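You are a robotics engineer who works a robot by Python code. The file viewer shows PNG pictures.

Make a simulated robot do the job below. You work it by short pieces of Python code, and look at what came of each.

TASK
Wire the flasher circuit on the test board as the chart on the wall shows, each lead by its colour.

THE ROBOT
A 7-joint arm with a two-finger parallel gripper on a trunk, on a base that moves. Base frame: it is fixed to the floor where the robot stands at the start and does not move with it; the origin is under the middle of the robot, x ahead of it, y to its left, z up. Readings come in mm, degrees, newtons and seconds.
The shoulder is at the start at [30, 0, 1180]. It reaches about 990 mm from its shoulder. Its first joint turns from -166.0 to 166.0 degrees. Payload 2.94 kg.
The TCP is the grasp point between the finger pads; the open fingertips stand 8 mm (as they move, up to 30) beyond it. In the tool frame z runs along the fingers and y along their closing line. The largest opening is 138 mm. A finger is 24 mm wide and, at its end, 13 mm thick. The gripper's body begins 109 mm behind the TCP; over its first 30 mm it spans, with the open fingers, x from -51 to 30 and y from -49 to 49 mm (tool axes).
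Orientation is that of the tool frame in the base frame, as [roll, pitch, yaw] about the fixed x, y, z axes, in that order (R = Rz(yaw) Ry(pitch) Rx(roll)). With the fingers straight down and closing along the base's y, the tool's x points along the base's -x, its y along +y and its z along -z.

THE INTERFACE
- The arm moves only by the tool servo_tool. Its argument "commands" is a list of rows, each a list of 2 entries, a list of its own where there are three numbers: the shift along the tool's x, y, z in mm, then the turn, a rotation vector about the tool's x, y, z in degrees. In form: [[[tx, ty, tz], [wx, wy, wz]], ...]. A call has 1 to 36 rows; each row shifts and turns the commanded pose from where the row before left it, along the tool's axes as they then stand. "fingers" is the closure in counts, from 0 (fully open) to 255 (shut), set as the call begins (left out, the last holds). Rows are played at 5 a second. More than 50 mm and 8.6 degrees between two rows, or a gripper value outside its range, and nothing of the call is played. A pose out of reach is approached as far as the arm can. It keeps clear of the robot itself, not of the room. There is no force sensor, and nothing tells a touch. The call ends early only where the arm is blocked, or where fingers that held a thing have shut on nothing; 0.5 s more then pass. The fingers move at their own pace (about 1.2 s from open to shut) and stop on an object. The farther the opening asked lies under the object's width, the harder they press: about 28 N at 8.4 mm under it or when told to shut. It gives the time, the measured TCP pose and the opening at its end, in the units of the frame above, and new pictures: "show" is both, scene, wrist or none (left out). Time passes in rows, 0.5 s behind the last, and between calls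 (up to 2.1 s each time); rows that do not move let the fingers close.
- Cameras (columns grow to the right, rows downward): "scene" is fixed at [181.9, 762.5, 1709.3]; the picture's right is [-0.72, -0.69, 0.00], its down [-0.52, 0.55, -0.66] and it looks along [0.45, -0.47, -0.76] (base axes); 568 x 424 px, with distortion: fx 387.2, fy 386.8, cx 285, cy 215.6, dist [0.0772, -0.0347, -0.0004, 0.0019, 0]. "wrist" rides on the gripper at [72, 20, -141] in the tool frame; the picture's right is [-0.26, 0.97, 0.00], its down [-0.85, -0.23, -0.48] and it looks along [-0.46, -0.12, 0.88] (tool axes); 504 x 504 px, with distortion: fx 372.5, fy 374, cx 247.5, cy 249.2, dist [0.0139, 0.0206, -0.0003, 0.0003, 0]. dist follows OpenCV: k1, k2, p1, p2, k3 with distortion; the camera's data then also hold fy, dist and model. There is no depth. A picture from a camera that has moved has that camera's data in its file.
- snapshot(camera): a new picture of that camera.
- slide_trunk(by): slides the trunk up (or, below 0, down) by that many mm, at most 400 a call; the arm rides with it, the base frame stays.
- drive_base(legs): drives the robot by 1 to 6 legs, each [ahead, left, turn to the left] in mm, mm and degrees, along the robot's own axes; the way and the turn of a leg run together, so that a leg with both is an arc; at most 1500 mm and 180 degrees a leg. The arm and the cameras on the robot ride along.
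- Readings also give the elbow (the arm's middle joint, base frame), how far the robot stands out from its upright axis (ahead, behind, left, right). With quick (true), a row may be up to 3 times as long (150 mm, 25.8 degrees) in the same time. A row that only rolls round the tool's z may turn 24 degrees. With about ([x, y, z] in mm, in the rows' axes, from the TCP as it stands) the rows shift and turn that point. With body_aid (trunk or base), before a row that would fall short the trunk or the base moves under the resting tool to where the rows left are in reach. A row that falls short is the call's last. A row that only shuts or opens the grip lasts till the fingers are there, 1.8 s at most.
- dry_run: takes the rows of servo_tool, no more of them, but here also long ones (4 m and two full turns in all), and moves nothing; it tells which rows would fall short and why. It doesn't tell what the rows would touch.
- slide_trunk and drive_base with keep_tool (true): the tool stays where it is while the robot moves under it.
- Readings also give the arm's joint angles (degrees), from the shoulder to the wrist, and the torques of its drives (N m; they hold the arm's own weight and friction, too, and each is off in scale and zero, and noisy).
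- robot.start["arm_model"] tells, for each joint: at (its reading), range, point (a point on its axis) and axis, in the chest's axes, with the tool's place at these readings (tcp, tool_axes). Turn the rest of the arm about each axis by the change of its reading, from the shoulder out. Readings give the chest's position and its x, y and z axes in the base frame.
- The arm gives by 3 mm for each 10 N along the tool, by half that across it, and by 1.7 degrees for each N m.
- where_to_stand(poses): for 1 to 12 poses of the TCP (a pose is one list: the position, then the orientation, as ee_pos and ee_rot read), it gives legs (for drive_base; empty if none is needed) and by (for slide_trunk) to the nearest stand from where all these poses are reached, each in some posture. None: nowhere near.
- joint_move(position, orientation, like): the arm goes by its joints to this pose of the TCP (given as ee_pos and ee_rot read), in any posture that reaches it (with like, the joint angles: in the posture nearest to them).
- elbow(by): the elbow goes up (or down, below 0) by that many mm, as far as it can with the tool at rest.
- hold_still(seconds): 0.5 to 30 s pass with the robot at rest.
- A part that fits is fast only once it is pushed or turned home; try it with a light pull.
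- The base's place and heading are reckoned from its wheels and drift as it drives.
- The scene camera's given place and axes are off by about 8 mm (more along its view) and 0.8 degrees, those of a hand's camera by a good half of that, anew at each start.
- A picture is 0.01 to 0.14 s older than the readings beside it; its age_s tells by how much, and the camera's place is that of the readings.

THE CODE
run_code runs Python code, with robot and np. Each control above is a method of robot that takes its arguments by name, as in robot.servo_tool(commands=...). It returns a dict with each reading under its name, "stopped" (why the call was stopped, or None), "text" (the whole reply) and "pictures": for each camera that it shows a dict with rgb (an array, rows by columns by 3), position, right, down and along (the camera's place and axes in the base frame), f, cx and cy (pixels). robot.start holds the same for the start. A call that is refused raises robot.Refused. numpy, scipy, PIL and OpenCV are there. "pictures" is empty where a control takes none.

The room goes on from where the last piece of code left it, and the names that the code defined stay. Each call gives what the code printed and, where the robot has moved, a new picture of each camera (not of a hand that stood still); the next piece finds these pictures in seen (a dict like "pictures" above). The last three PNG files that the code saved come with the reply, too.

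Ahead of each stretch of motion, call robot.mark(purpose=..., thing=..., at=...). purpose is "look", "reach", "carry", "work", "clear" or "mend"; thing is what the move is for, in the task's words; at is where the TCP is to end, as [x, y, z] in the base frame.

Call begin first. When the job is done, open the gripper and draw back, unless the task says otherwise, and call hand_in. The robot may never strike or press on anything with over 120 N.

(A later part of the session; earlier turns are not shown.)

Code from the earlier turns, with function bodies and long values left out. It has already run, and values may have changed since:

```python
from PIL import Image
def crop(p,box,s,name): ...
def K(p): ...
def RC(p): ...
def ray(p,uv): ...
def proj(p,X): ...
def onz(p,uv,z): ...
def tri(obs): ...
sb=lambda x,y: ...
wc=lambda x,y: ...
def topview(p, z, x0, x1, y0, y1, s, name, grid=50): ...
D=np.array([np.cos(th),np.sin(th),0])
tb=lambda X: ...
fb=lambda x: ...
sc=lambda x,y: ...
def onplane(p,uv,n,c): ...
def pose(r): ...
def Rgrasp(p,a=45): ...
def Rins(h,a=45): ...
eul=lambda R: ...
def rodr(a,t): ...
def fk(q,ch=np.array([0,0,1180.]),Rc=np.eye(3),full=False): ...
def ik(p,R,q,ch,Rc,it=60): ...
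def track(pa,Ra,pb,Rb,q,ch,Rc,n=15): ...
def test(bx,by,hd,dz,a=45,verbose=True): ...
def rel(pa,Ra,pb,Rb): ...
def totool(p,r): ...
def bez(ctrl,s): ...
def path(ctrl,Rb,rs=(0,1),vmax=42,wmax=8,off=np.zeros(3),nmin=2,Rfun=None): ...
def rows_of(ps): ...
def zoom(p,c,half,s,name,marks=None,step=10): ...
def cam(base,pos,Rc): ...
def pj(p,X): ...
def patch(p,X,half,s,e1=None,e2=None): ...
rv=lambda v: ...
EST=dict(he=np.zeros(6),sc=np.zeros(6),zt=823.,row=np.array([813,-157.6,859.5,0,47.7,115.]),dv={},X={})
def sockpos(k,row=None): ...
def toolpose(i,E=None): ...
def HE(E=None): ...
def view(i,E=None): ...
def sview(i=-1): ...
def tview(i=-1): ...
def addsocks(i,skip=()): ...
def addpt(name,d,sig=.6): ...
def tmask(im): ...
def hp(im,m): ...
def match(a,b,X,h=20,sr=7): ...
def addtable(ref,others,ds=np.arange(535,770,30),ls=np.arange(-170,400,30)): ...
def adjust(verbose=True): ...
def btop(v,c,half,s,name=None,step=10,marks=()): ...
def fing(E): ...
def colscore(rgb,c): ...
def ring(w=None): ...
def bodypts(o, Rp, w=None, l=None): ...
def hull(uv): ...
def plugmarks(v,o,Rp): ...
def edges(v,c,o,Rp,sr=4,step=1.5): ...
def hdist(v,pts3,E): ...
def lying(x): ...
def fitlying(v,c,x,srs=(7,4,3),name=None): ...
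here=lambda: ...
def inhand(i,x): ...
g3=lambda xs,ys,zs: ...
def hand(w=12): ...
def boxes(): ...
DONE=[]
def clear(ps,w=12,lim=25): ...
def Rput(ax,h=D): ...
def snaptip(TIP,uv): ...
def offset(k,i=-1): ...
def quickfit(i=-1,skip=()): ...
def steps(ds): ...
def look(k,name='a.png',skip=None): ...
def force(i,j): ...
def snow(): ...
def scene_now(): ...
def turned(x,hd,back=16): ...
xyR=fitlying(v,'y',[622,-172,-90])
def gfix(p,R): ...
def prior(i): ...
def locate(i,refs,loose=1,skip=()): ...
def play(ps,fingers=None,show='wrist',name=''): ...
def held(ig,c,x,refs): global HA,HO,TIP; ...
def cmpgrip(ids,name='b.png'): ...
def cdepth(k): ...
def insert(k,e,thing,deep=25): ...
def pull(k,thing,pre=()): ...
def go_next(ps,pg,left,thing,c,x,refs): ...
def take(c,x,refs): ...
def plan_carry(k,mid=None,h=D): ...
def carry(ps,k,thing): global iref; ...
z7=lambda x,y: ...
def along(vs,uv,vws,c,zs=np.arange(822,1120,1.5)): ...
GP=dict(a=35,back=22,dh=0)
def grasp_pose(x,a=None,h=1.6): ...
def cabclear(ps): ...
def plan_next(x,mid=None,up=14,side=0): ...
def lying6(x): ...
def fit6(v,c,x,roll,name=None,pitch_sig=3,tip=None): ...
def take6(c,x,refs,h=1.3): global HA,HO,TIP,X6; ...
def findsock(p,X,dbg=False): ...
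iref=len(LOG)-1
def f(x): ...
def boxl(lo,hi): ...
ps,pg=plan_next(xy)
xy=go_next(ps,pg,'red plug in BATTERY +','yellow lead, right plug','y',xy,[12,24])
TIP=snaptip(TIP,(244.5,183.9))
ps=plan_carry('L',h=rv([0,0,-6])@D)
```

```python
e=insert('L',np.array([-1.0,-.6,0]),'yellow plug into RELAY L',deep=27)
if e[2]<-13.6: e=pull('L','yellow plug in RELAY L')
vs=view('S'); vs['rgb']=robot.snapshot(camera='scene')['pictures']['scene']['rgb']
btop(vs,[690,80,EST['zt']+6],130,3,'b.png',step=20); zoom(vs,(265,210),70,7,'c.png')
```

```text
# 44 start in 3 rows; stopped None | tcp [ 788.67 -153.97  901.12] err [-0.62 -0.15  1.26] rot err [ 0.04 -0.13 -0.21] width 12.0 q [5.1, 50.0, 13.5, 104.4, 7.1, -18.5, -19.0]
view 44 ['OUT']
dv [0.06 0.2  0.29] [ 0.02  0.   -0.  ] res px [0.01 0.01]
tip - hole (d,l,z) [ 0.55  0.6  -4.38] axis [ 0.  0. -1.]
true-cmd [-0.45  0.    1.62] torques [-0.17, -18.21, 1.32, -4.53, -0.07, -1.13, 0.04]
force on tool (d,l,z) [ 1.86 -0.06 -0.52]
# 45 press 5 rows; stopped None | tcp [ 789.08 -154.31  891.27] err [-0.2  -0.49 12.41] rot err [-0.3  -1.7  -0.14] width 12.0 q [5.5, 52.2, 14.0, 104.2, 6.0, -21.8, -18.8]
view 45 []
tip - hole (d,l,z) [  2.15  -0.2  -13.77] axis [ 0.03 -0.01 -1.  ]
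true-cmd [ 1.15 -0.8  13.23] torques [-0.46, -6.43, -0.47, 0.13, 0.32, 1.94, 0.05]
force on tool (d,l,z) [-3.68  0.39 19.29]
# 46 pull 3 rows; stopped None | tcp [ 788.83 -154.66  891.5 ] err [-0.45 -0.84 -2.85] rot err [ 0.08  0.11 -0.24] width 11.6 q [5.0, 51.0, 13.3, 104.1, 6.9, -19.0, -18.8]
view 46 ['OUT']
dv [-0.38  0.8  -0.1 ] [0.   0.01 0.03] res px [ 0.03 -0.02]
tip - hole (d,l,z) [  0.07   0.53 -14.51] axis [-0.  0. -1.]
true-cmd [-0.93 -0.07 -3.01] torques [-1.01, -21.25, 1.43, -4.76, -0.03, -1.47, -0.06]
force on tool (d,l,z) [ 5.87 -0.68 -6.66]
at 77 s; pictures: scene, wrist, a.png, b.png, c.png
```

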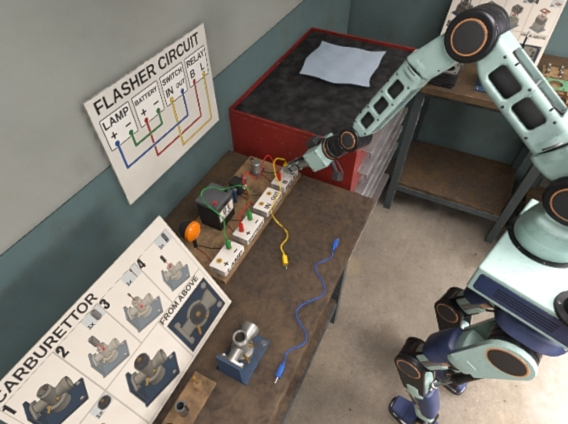

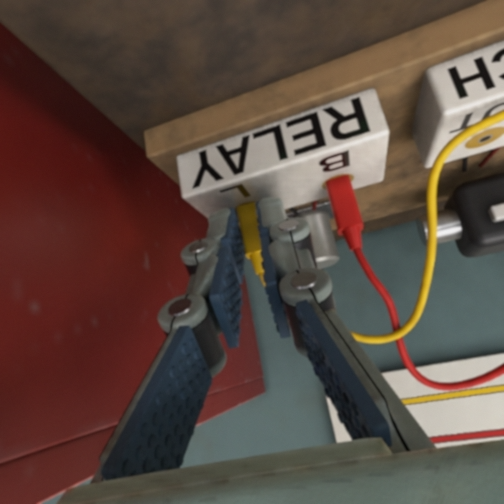

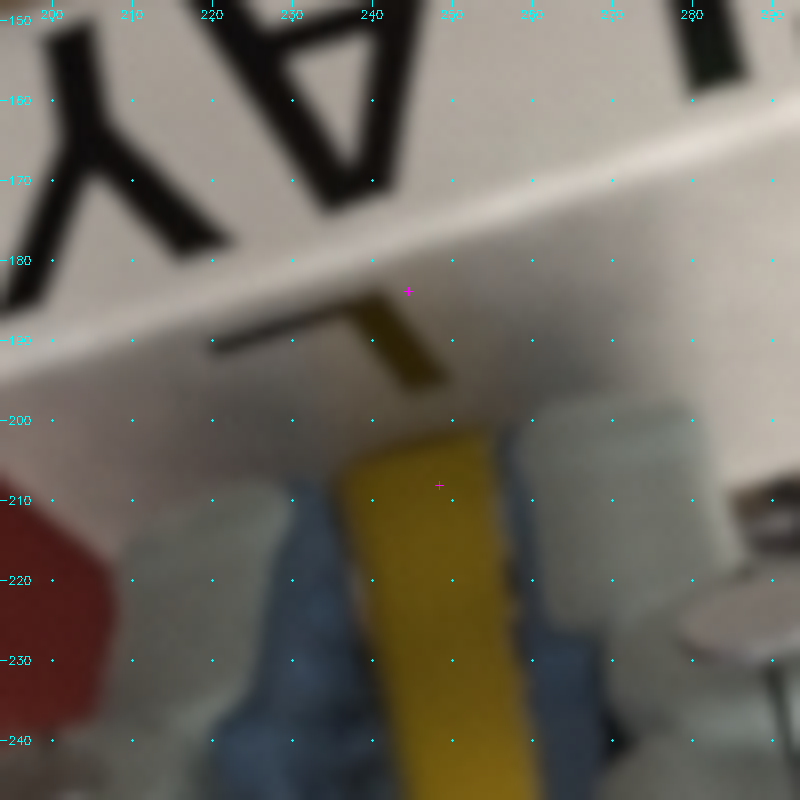

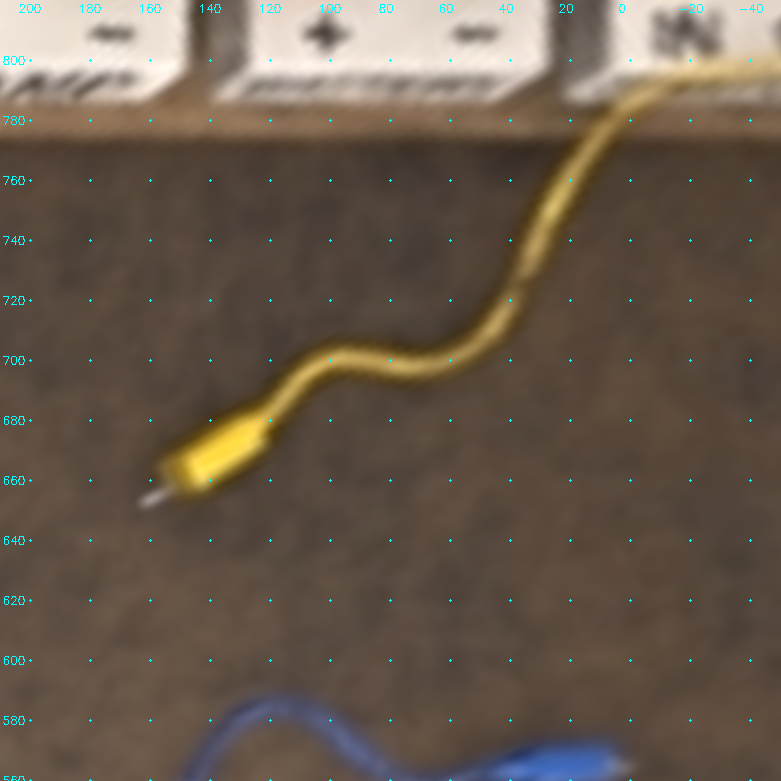

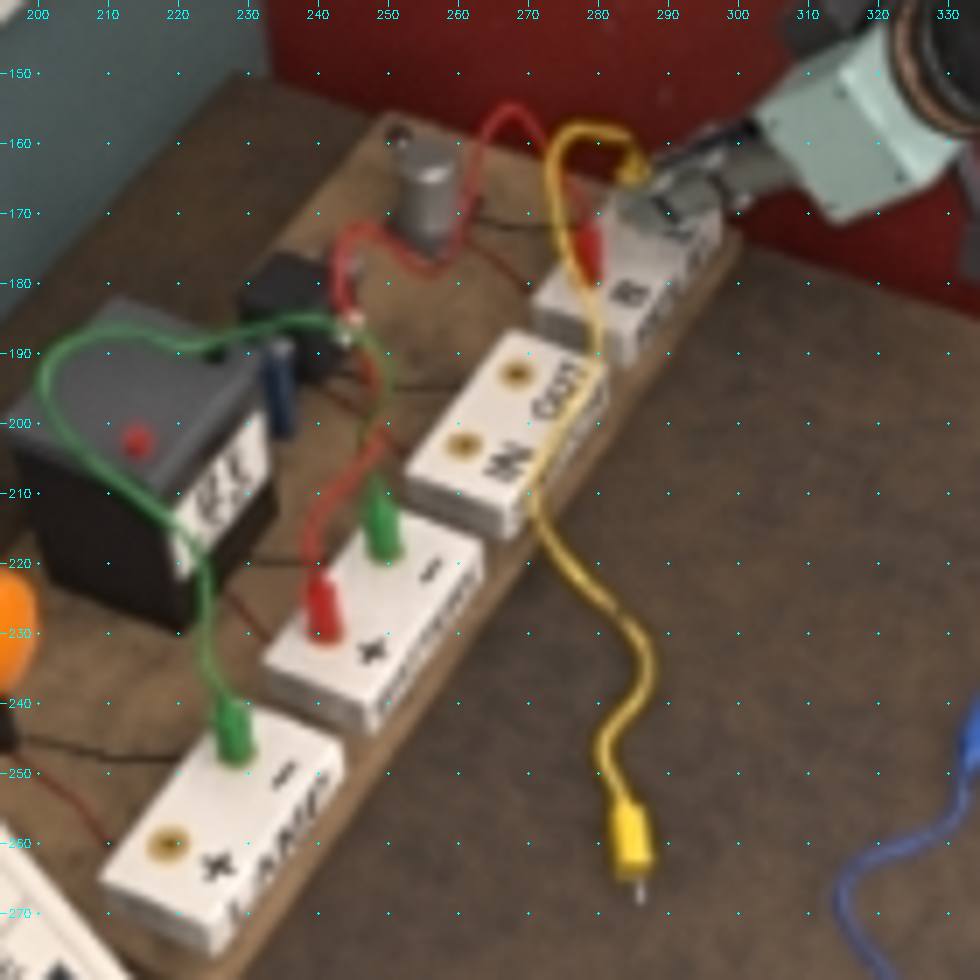

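```python
DONE.append('L'); GP.update(a=38,back=21.3,dh=0)
print(fitlying(vs,'y',[659.5,151,122],srs=(2.5,2,2)))
xy=np.array([659.5,151,122.])
ps,pg=plan_next(xy,mid=[(640,20,930)],side=10)
xy=go_next(ps,pg,'yellow plug in RELAY L','yellow lead, left plug','y',xy,[31,2,0])
for r0 in(-30,30,0): x6=fit6(view(-1),'y',xy,r0,'a.png')
```

```text
y [663.17 146.43 124.3   -0.04] n 12 mad 0.13
[663.17 146.43 124.3   -0.04]
near: {('tips', 'blocks'): (11.0, 0.5), ('tips', 'plug B'): (10.2, 1.0), ('tips', 'plug L'): (7.9, 1.0), ('fing', 'plug B'): (23.5, 0.5), ('tips', 'bench'): (1.6, 17.0)} of 17
green {'body': (26, 15)}
every row is in reach
# 47 open 1 rows; stopped None | tcp [ 789.26 -154.38  892.94] err [-0.02 -0.57  0.58] rot err [ 0.1   0.19 -0.2 ] width 32.3 q [4.8, 51.0, 13.2, 103.8, 7.0, -18.6, -18.8]
# 48 to yellow lead, left plug 16 rows; stopped None | tcp [675.81 125.17 860.57] err [ 0.24 -0.12  0.49] rot err [ 0.15  0.14 -0.36] width 32.9 q [-24.0, 69.9, -10.3, 60.6, 43.3, 77.4, 39.6]
view 48 []
n 68 dv [-0.15  0.69  0.63] [ 0.05  0.04 -0.02] rms 0.73
y [660.11 151.22 124.9    0.42] n 64 mad 0.12
to go [ 1.46  0.1  -8.16] true-cmd [0.09 0.57 1.12]
y [661.19 150.95 125.92   0.23 -12.44   5.59] n 82 mad 0.05 h 6.69
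y [661.17 151.1  124.82   0.23  21.3   -5.98] n 82 mad 0.19 h 9.83
y [660.26 151.1  124.77   0.24   1.62  -0.65] n 52 mad 0.08 h 6.4
at 81 s; pictures: scene, wrist, a.png
```

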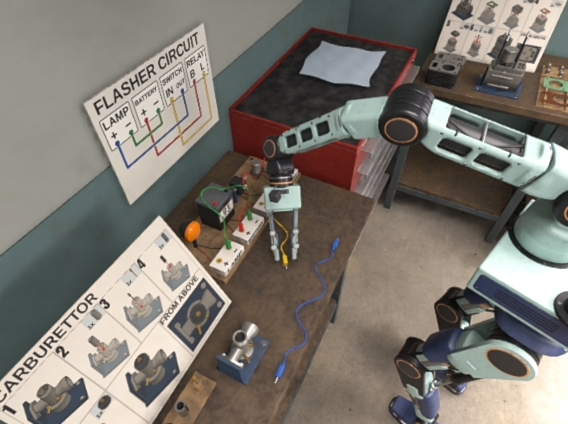

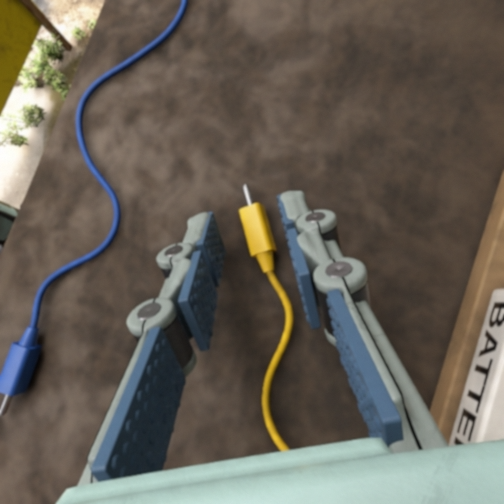

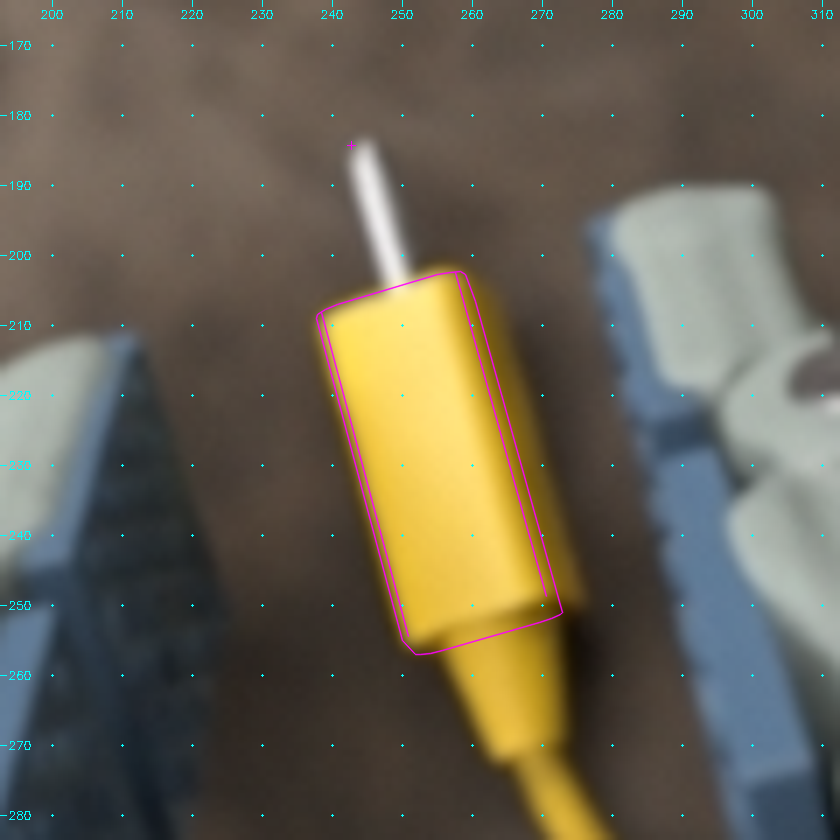

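```python
x6=fit6(view(-1),'y',xy,-14,'a.png',tip=np.array([244.2,183.5])); x6b=fit6(view(-1),'y',xy,-14,'b.png',pitch_sig=.3,tip=np.array([244.2,183.5]))
vs=scene_now(); Image.fromarray(np.hstack([zoom(vs,(285,260),15,16,None,marks=plugmarks(vs,*lying6(x))) for x in(x6,x6b)])).save('c.png')
```

```text
y [661.12 151.13 125.6    0.24 -12.89   3.61] n 81 mad 0.04 h 6.73
y [660.99 151.41 125.16   0.24 -13.52   0.03] n 82 mad 0.04 h 6.77
at 81 s; pictures: a.png, b.png, c.png
```

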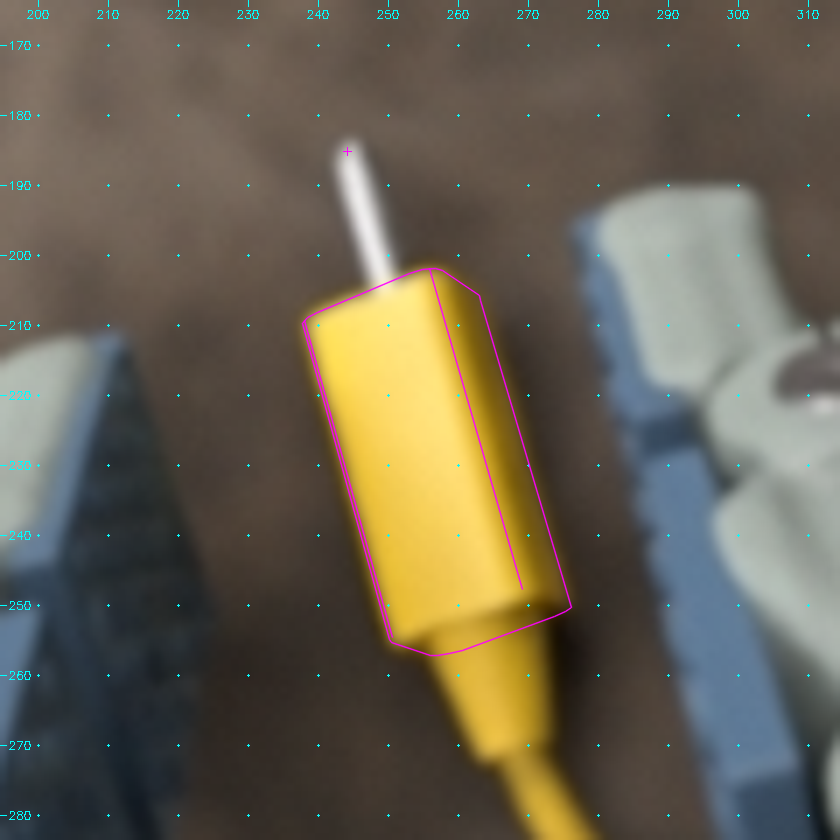

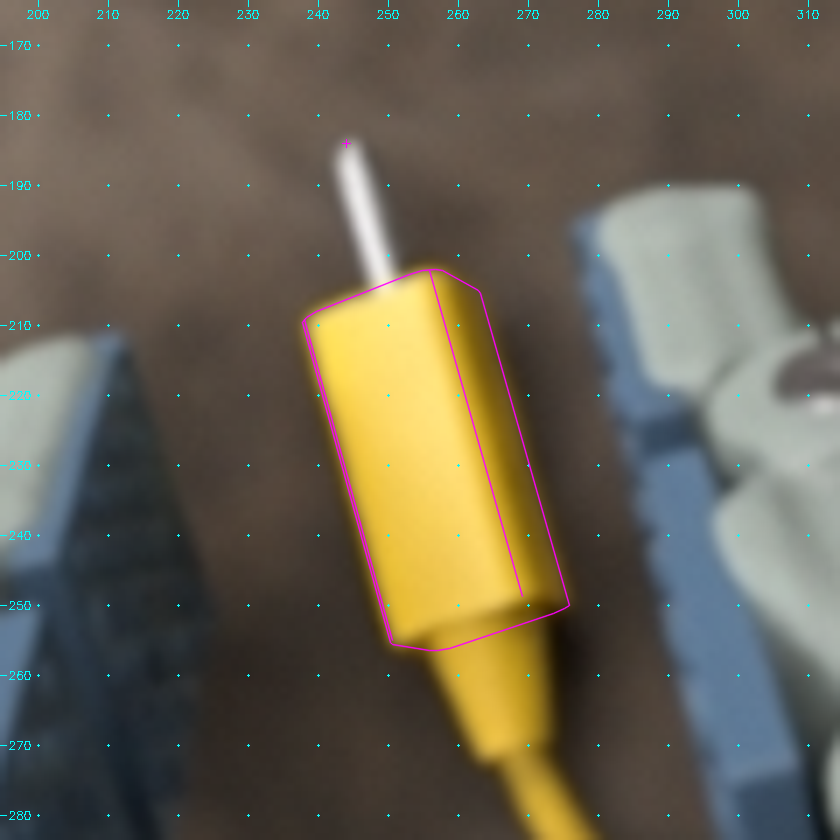

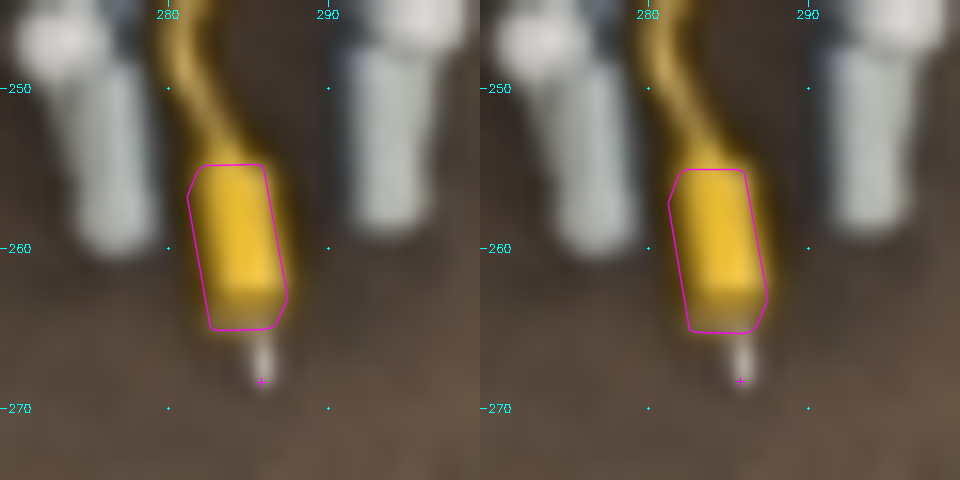

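```python
fit6.__defaults__=(None,.5,None)
take6('y',x6b,[31])
```

```text
# 49 down 3 rows; stopped None | tcp [679.76 124.71 852.38] err [ 1.7  -1.34  0.27] rot err [ 0.1   0.03 -0.19] width 32.9 q [-24.0, 72.9, -10.2, 55.4, 41.7, 80.0, 39.1]
# 50 shut 1 rows; stopped None | tcp [679.47 124.2  852.1 ] err [ 1.41 -1.85 -0.01] rot err [ 0.05  0.07 -0.21] width 11.8 q [-24.0, 72.9, -10.3, 55.5, 41.7, 80.0, 39.1]
view 49 []
n 83 dv [-0.55  1.37  0.87] [ 0.08  0.01 -0.07] rms 0.5
y [660.1  151.16 124.96   0.27   1.88   0.04] n 49 mad 0.02 h 6.13
in hand [ 8.3  -1.37 40.43] [ 0.79 -0.    0.62]
corner over bench 1.7867026828869257 tip [19.3   0.6  49.08] [[241.71 175.57]] true-cmd [1.15 0.03 1.13]
at 83 s; pictures: scene, wrist, a.png
```

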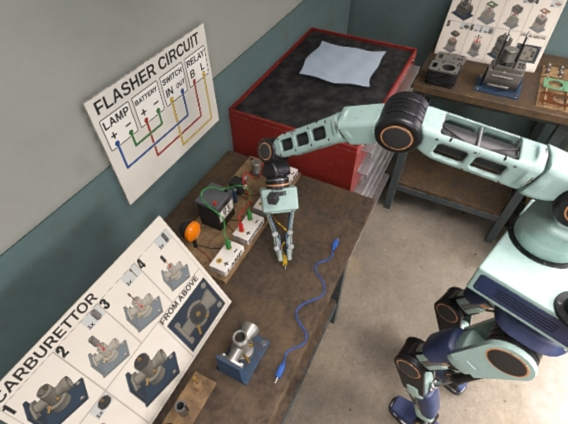

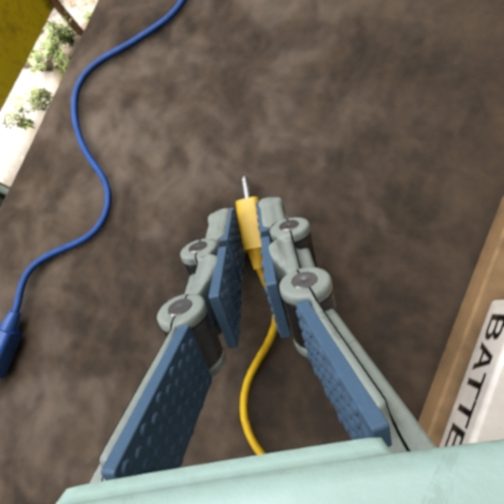

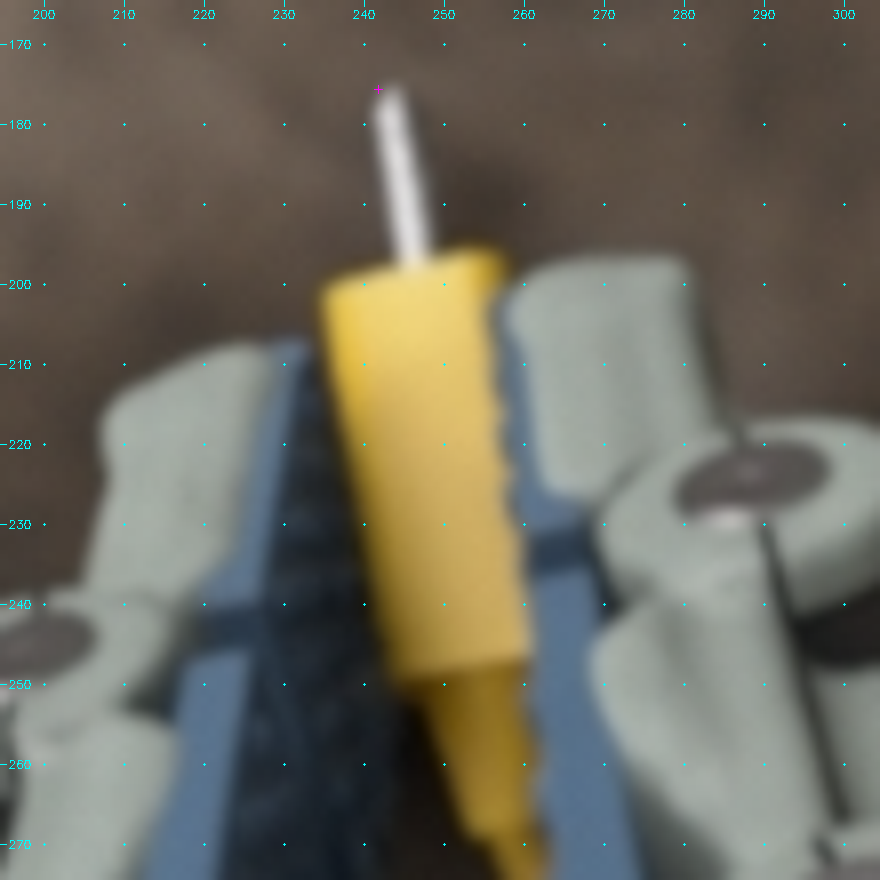

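```python
TIP=snaptip(TIP+np.array([.18,0,-.24]),(242.6,175.2))
ps=plan_carry('IN',mid=[(680,70,905)]); cabclear(ps); e=carry(ps,'IN','yellow plug to SWITCH IN')
```

```text
near: {('tips', 'bench'): (9.4, 0.5), ('body', 'plug bat-'): (29.8, 0.5), ('tips', 'blocks'): (21.0, 17.0)} of 17
every row is in reach
green {'body': (17, 1)}
# 51 yellow plug to SWITCH IN 17 rows; stopped None | tcp [787.9    4.33 909.52] err [-0.68 -1.98  0.59] rot err [ 0.1  -0.04 -0.47] width 11.8 q [-19.7, 48.8, 3.5, 110.2, 11.4, -31.4, -8.3]
view 51 ['OUT', 'IN']
dv [-0.12  1.19 -0.27] [-0.    0.01  0.02] res px [-0.02  0.07  0.07 -0.1 ]
tip - hole (d,l,z) [-0.77 -0.92  3.83] axis [ 0.  0. -1.]
true-cmd [-0.77 -0.92  0.33] torques [-0.89, -18.51, -0.04, -5.04, -0.02, -1.69, 0.0]
at 87 s; pictures: scene, wrist, a.png, b.png
```

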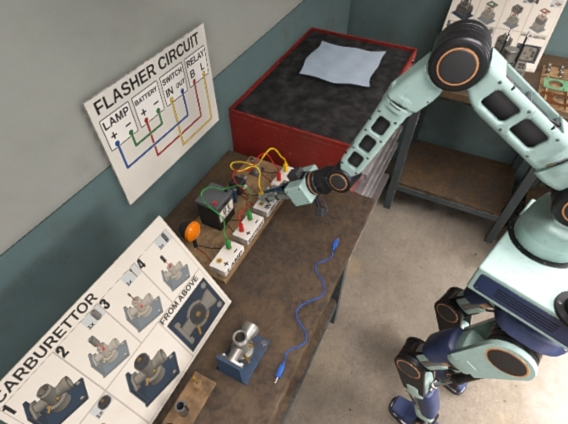

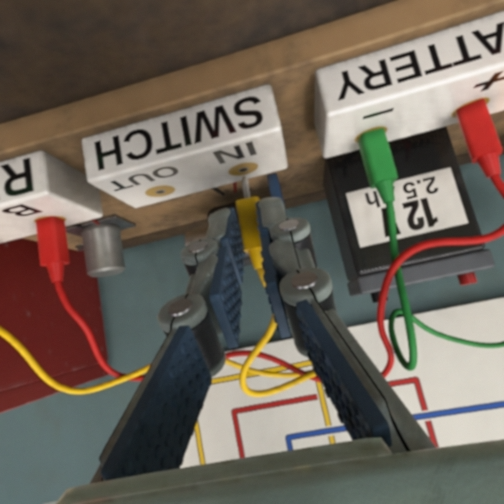

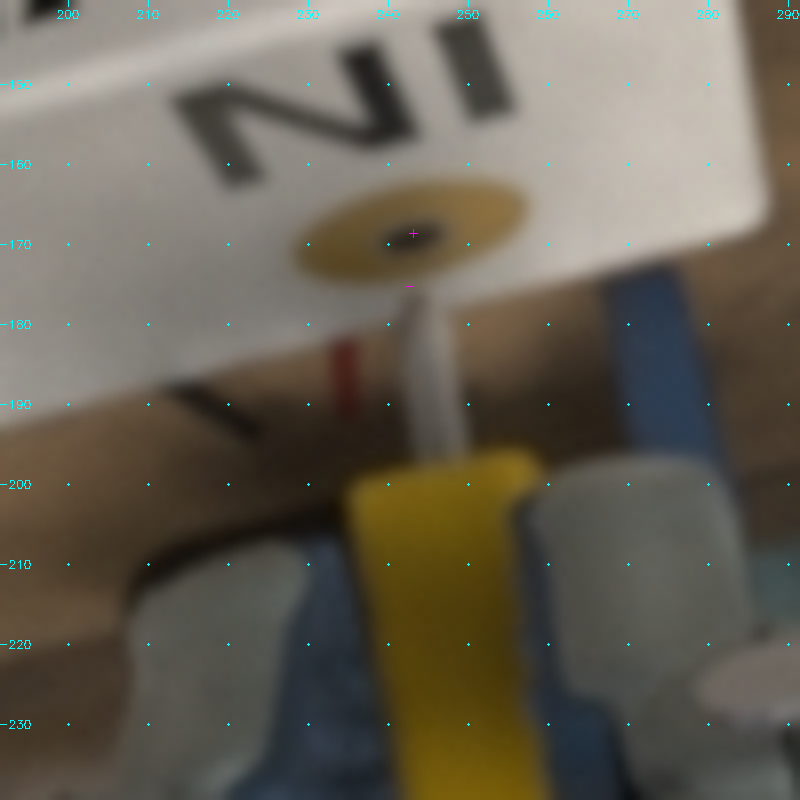

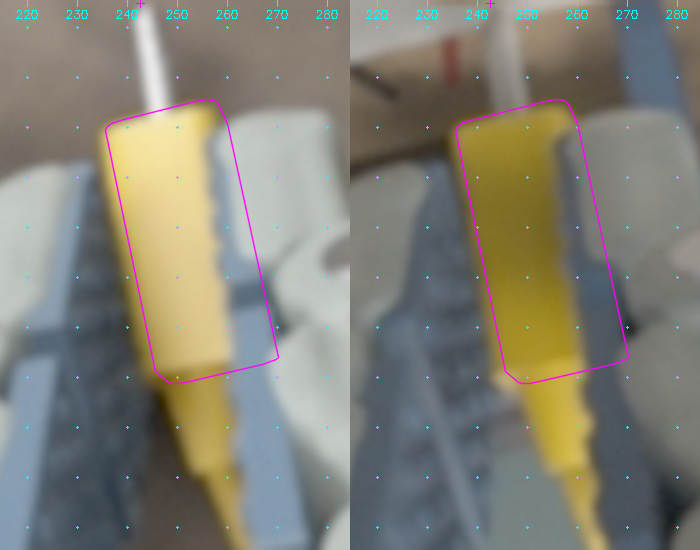

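```python
TIP=snaptip(TIP,(244.1,175.2)); e=offset('IN')
e=insert('IN',np.array([e[0]*.8,e[1]*.5,0]),'yellow plug into SWITCH IN',deep=27)
if e[2]<-13.6: e=pull('IN','yellow plug in SWITCH IN')
cmpgrip([iref,-2,-1])
vs=view('S'); vs['rgb']=robot.snapshot(camera='scene')['pictures']['scene']['rgb']; zoom(vs,(255,195),70,7,'c.png')
```

```text
tip - hole (d,l,z) [-0.63 -0.14  4.  ] axis [ 0.  0. -1.]
# 52 start in 3 rows; stopped None | tcp [789.41   5.3  901.56] err [ 0.32 -1.08  2.29] rot err [ 0.21 -0.21 -0.3 ] width 11.8 q [-19.5, 50.2, 3.7, 109.5, 10.8, -32.2, -8.0]
view 52 ['OUT']
dv [-0.13  0.28 -0.72] [0.02 0.02 0.  ] res px [ 0.01 -0.04]
tip - hole (d,l,z) [ 1.    0.09 -4.33] axis [ 0.  0. -1.]
true-cmd [ 0.36 -0.75  1.67] torques [0.47, -16.97, -0.98, -4.49, 0.16, -1.2, -0.01]
force on tool (d,l,z) [-1.13  1.31  3.09]
# 53 press 5 rows; stopped None | tcp [789.78   5.81 890.53] err [ 0.7  -0.56 12.26] rot err [ 0.11 -1.63 -0.3 ] width 11.8 q [-19.6, 52.6, 3.8, 108.9, 10.4, -35.3, -7.7]
view 53 ['OUT']
dv [ 0.02  0.57 -0.73] [0.02 0.01 0.01] res px [ 0.02 -0.04]
tip - hole (d,l,z) [  2.64   0.82 -14.7 ] axis [ 0.03  0.   -1.  ]
true-cmd [ 2.   -0.03 12.3 ] torques [0.11, -7.08, -1.0, 0.24, 0.33, 2.23, 0.05]
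force on tool (d,l,z) [-3.65  0.71 18.93]
# 54 pull 3 rows; stopped None | tcp [790.12   6.24 891.47] err [ 1.04 -0.14 -2.3 ] rot err [ 0.18  0.22 -0.26] width 11.6 q [-19.7, 51.4, 3.6, 108.8, 10.9, -32.4, -8.0]
view 54 ['OUT']
dv [ 0.04  0.66 -0.67] [0.02 0.01 0.01] res px [ 0.03 -0.04]
tip - hole (d,l,z) [  1.55   1.41 -14.57] axis [-0.  0. -1.]
true-cmd [ 0.91  0.56 -3.07] torques [0.64, -22.08, -1.11, -6.08, 0.21, -2.48, -0.01]
force on tool (d,l,z) [ 2.66  1.91 -5.77]
at 90 s; pictures: scene, wrist, a.png, b.png, c.png
```

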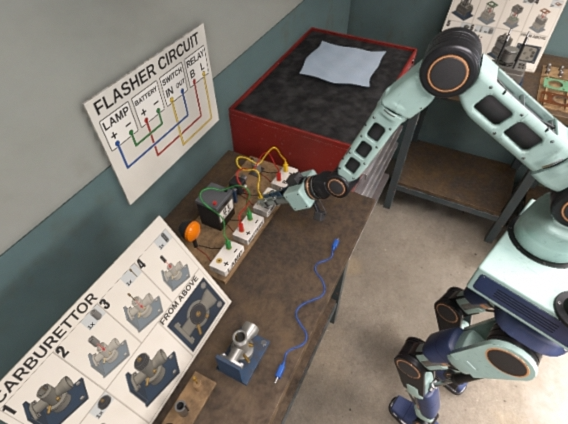

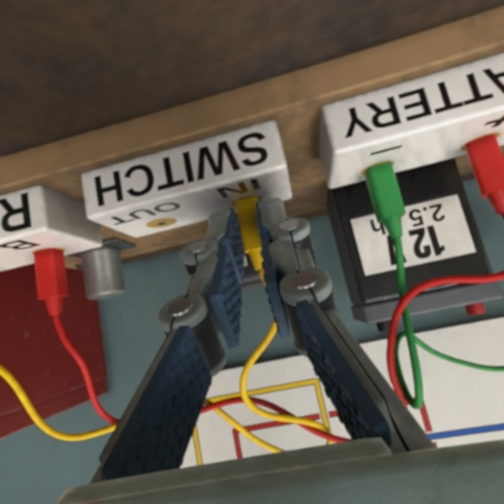

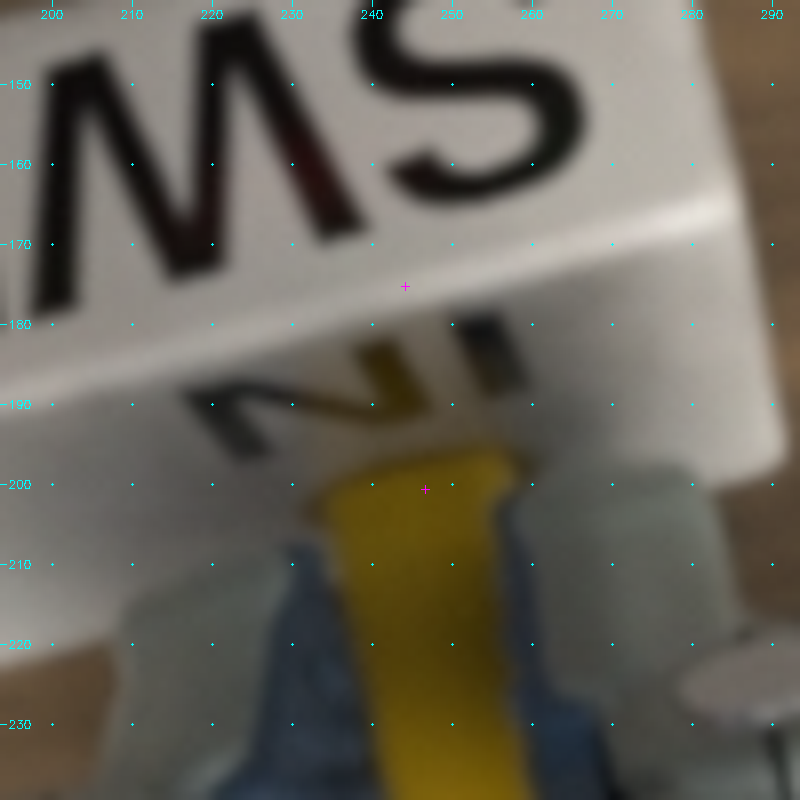

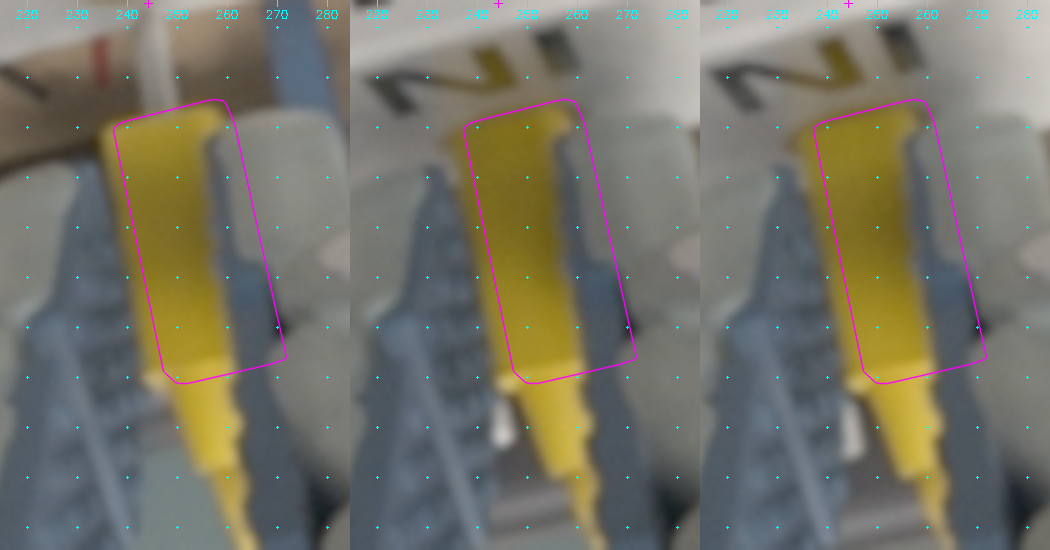

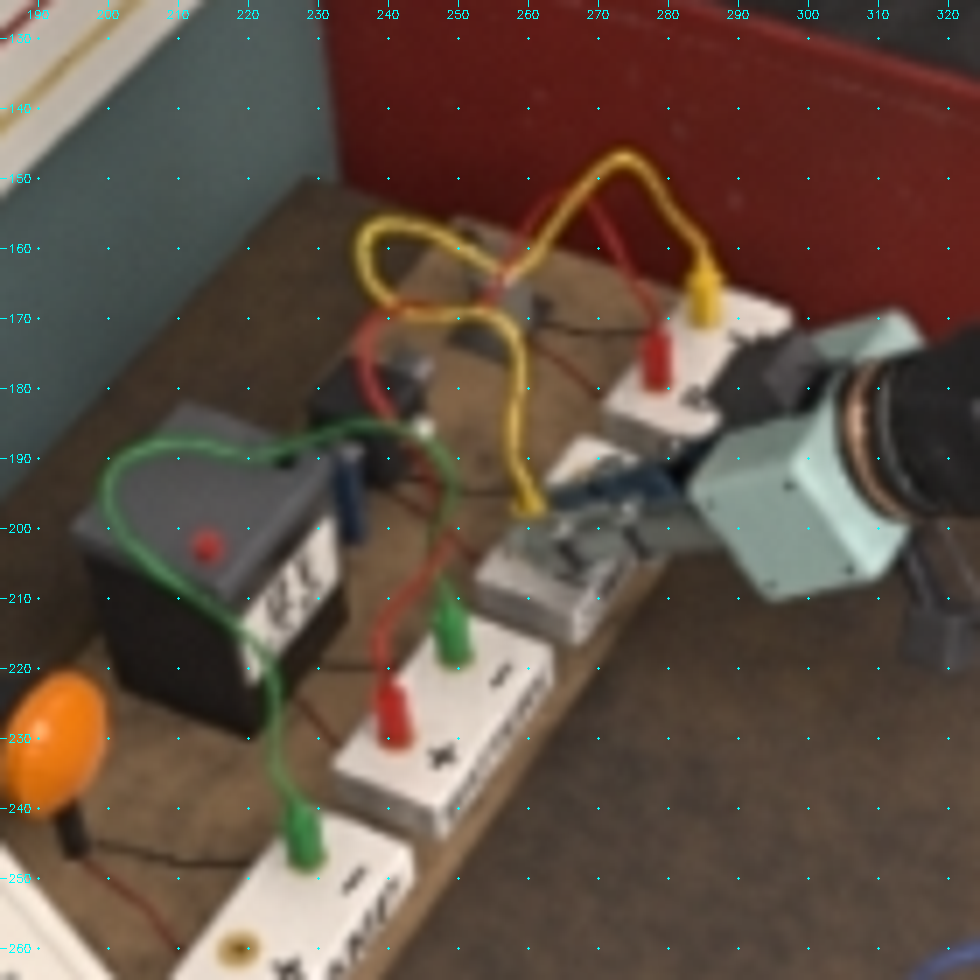

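```python
DONE.append('IN'); GP.update(a=45,back=19.5,dh=0)
xb=np.array([564.8,12,-88.5])
ps,pg=plan_next(xb)
xb=go_next(ps,pg,'yellow plug in SWITCH IN','blue lead, right plug','b',xb,[12,24,0])
```

```text
near: {('tips', 'blocks'): (11.4, 0.5), ('tips', 'plug IN'): (8.1, 0.5), ('tips', 'bench'): (1.6, 20.0)} of 20
green {}
every row is in reach
# 55 open 1 rows; stopped None | tcp [789.21   4.99 891.9 ] err [ 0.13 -1.39  0.14] rot err [-0.23  0.06 -0.29] width 32.6 q [-20.0, 51.5, 3.3, 108.8, 11.2, -32.6, -8.3]
# 56 to blue lead, right plug 19 rows; stopped None | tcp [565.79  45.23 859.58] err [1.84 1.01 0.83] rot err [ 0.03 -0.21 -0.27] width 32.6 q [-71.0, 62.5, -29.5, 94.6, -13.8, 53.4, -47.0]
view 56 []
n 98 dv [-0.28  1.02 -0.75] [-0.13 -0.02 -0.03] rms 0.77
b [565.4   10.47 -87.24   0.11] n 77 mad 0.13
to go [-1.42 -3.53 -7.1 ] true-cmd [1.56 2.03 0.08]
at 95 s; pictures: scene, wrist, a.png
```

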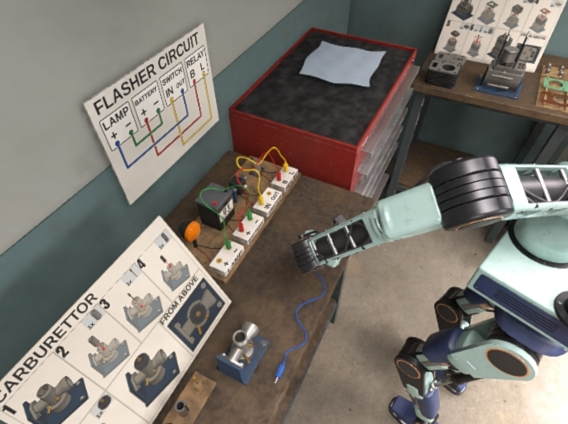

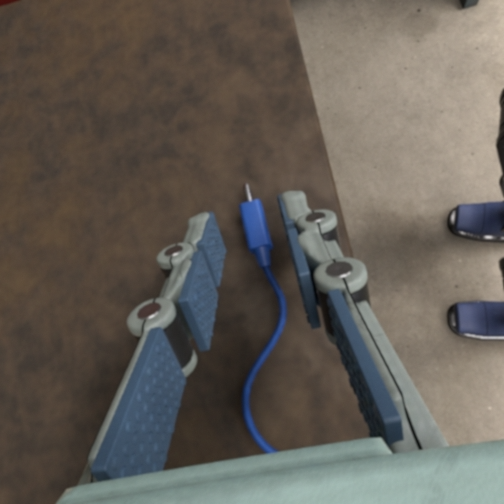

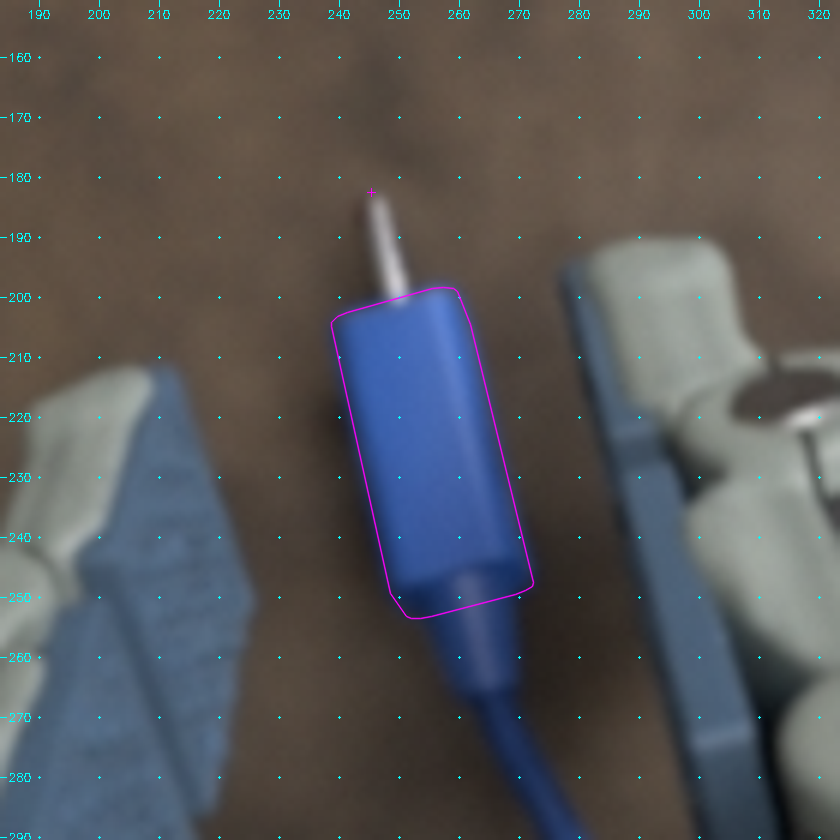

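```python
take('b',xb,[12,24])
```

```text
# 57 down 3 rows; stopped None | tcp [563.52  41.05 850.42] err [ 0.2  -0.41 -1.29] rot err [ 0.03 -0.16 -0.62] width 32.6 q [-71.1, 63.2, -29.4, 95.4, -14.3, 51.6, -46.8]
# 58 shut 1 rows; stopped None | tcp [563.57  41.04 850.42] err [ 0.25 -0.42 -1.29] rot err [ 0.03 -0.16 -0.62] width 12.2 q [-71.1, 63.2, -29.4, 95.4, -14.3, 51.6, -46.8]
view 57 []
n 113 dv [1.22 1.5  0.49] [-0.07 -0.1   0.02] rms 0.72
b [565.47  10.41 -87.33   0.21] n 80 mad 0.05
face in tool [ 5.39  0.58 40.03] axis [ 0.71 -0.01  0.71]
corner over bench 0.7737054955002804 tip [15.27  0.   49.94] [[242.63 182.36]] true-cmd [ 1.42  1.09 -0.8 ]
at 97 s; pictures: scene, wrist, a.png
```

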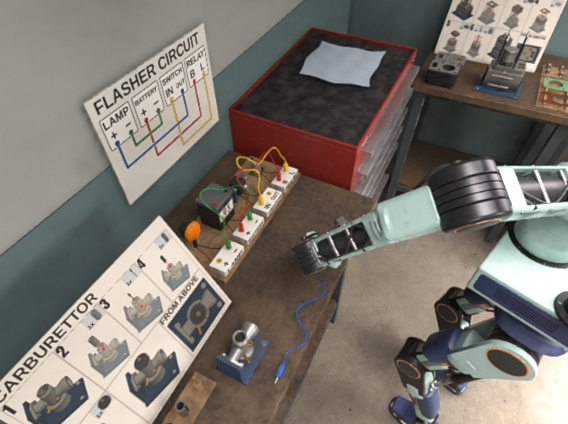

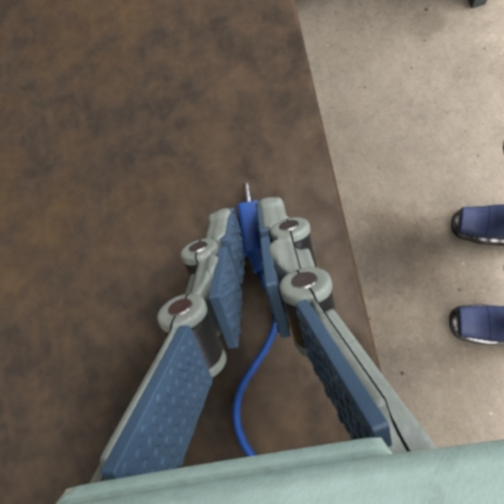

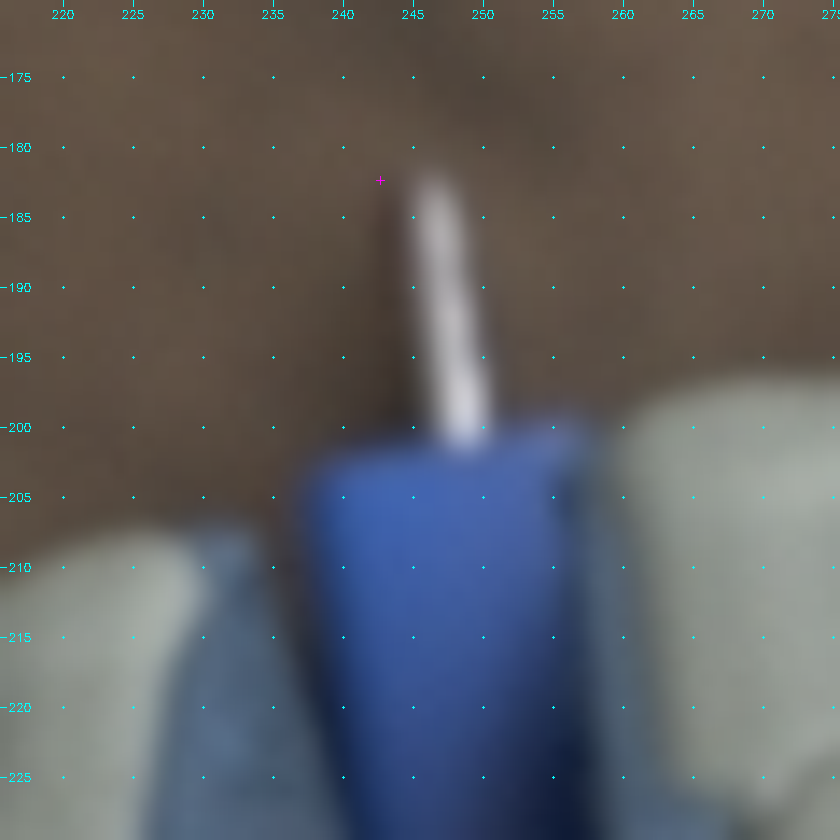

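```python
TIP=snaptip(TIP,(245,181.8))
ps=plan_carry('OUT',mid=[(620,-60,905)]); e=carry(ps,'OUT','blue plug to SWITCH OUT')
```

```text
near: {('tips', 'bench'): (10.1, 0.5), ('tips', 'plug IN'): (23.4, 20.0), ('tips', 'blocks'): (20.0, 20.0), ('fing', 'plug IN'): (32.0, 20.0)} of 20
every row is in reach
# 59 blue plug to SWITCH OUT 20 rows; stopped None | tcp [789.85 -43.73 909.75] err [-0.47 -1.82  0.15] rot err [-0.06  0.11 -0.2 ] width 11.6 q [-2.8, 48.5, 17.2, 106.6, 21.8, -20.4, -31.3]
view 59 ['OUT']
dv [-0.01  0.89 -0.23] [0.02 0.01 0.01] res px [ 0.04 -0.02]
tip - hole (d,l,z) [-0.57 -1.05  3.37] axis [-0. -0. -1.]
true-cmd [-0.57 -1.05 -0.13] torques [-1.12, -19.45, 1.64, -4.79, -0.1, -1.18, 0.01]
at 102 s; pictures: scene, wrist, a.png, b.png
```

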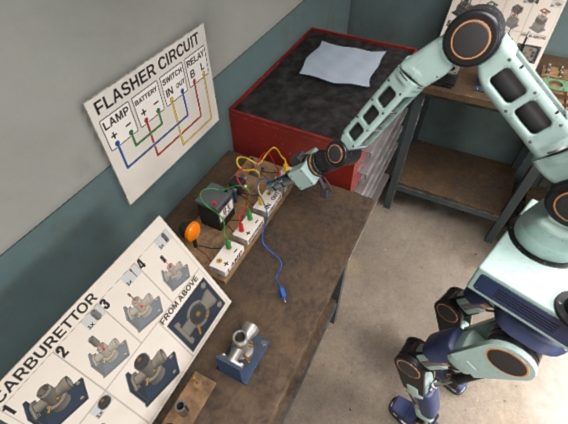

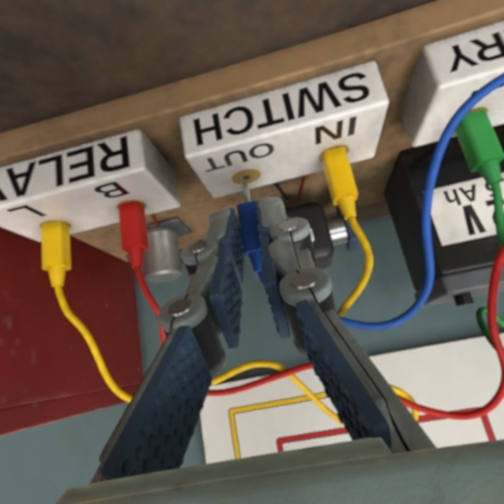

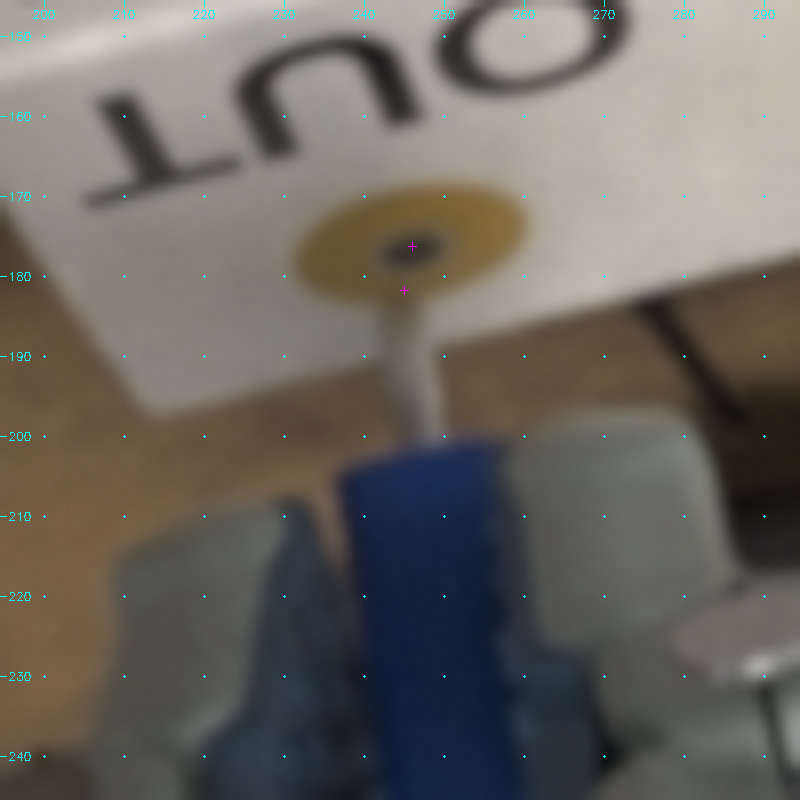

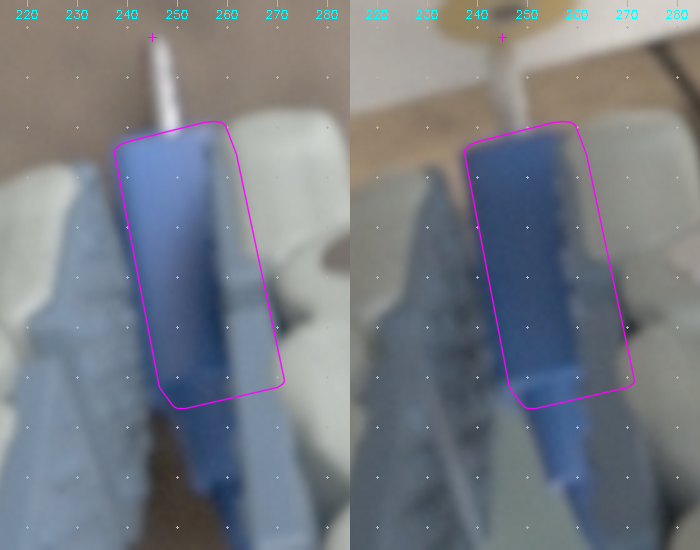

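```python
TIP=snaptip(TIP,(244.4,182.2)); e=offset('OUT')
e=insert('OUT',np.array([e[0]*.6,e[1]*.7,0]),'blue plug into SWITCH OUT',deep=27)
if e[2]<-13.3: e=pull('OUT','blue plug in SWITCH OUT')
vs=view('S'); vs['rgb']=robot.snapshot(camera='scene')['pictures']['scene']['rgb']
btop(vs,[680,180,EST['zt']+6],130,3,'b.png',step=20); cmpgrip([iref,-2,-1],'c.png')
```

```text
tip - hole (d,l,z) [-0.55 -1.42  3.5 ] axis [-0. -0. -1.]
# 60 start in 3 rows; stopped None | tcp [789.89 -42.07 902.33] err [-0.76 -1.15  2.35] rot err [ 0.01 -0.08 -0.14] width 11.6 q [-2.7, 49.8, 17.5, 106.2, 21.1, -21.4, -31.0]
view 60 []
tip - hole (d,l,z) [-0.34 -0.59 -3.61] axis [ 0.  0. -1.]
true-cmd [-0.69 -1.21  2.39] torques [0.27, -17.59, 1.29, -4.4, -0.14, -1.12, 0.03]
force on tool (d,l,z) [-1.86  0.65  3.19]
# 61 press 5 rows; stopped None | tcp [790.36 -41.83 891.74] err [-0.29 -0.91 12.76] rot err [-0.23 -1.44 -0.29] width 11.6 q [-2.1, 52.1, 18.3, 106.0, 19.2, -24.5, -30.3]
view 61 []
tip - hole (d,l,z) [  1.22  -0.59 -13.61] axis [ 0.03 -0.   -1.  ]
true-cmd [ 0.86 -1.22 13.39] torques [-0.37, -6.22, -0.76, 0.51, 0.55, 1.87, 0.01]
force on tool (d,l,z) [-6.11  0.04 22.38]
# 62 pull 3 rows; stopped None | tcp [791.4  -41.94 892.51] err [ 0.75 -1.02 -1.97] rot err [ 0.02  0.06 -0.14] width 11.6 q [-2.7, 51.0, 17.5, 105.7, 20.4, -22.0, -30.6]
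view 62 []
tip - hole (d,l,z) [  1.06  -0.44 -13.49] axis [-0.  0. -1.]
true-cmd [ 0.7  -1.07 -1.99] torques [1.04, -20.94, 1.04, -4.84, -0.09, -1.61, 0.03]
force on tool (d,l,z) [ 2.79  1.8  -3.74]
at 105 s; pictures: scene, wrist, a.png, b.png, c.png
```

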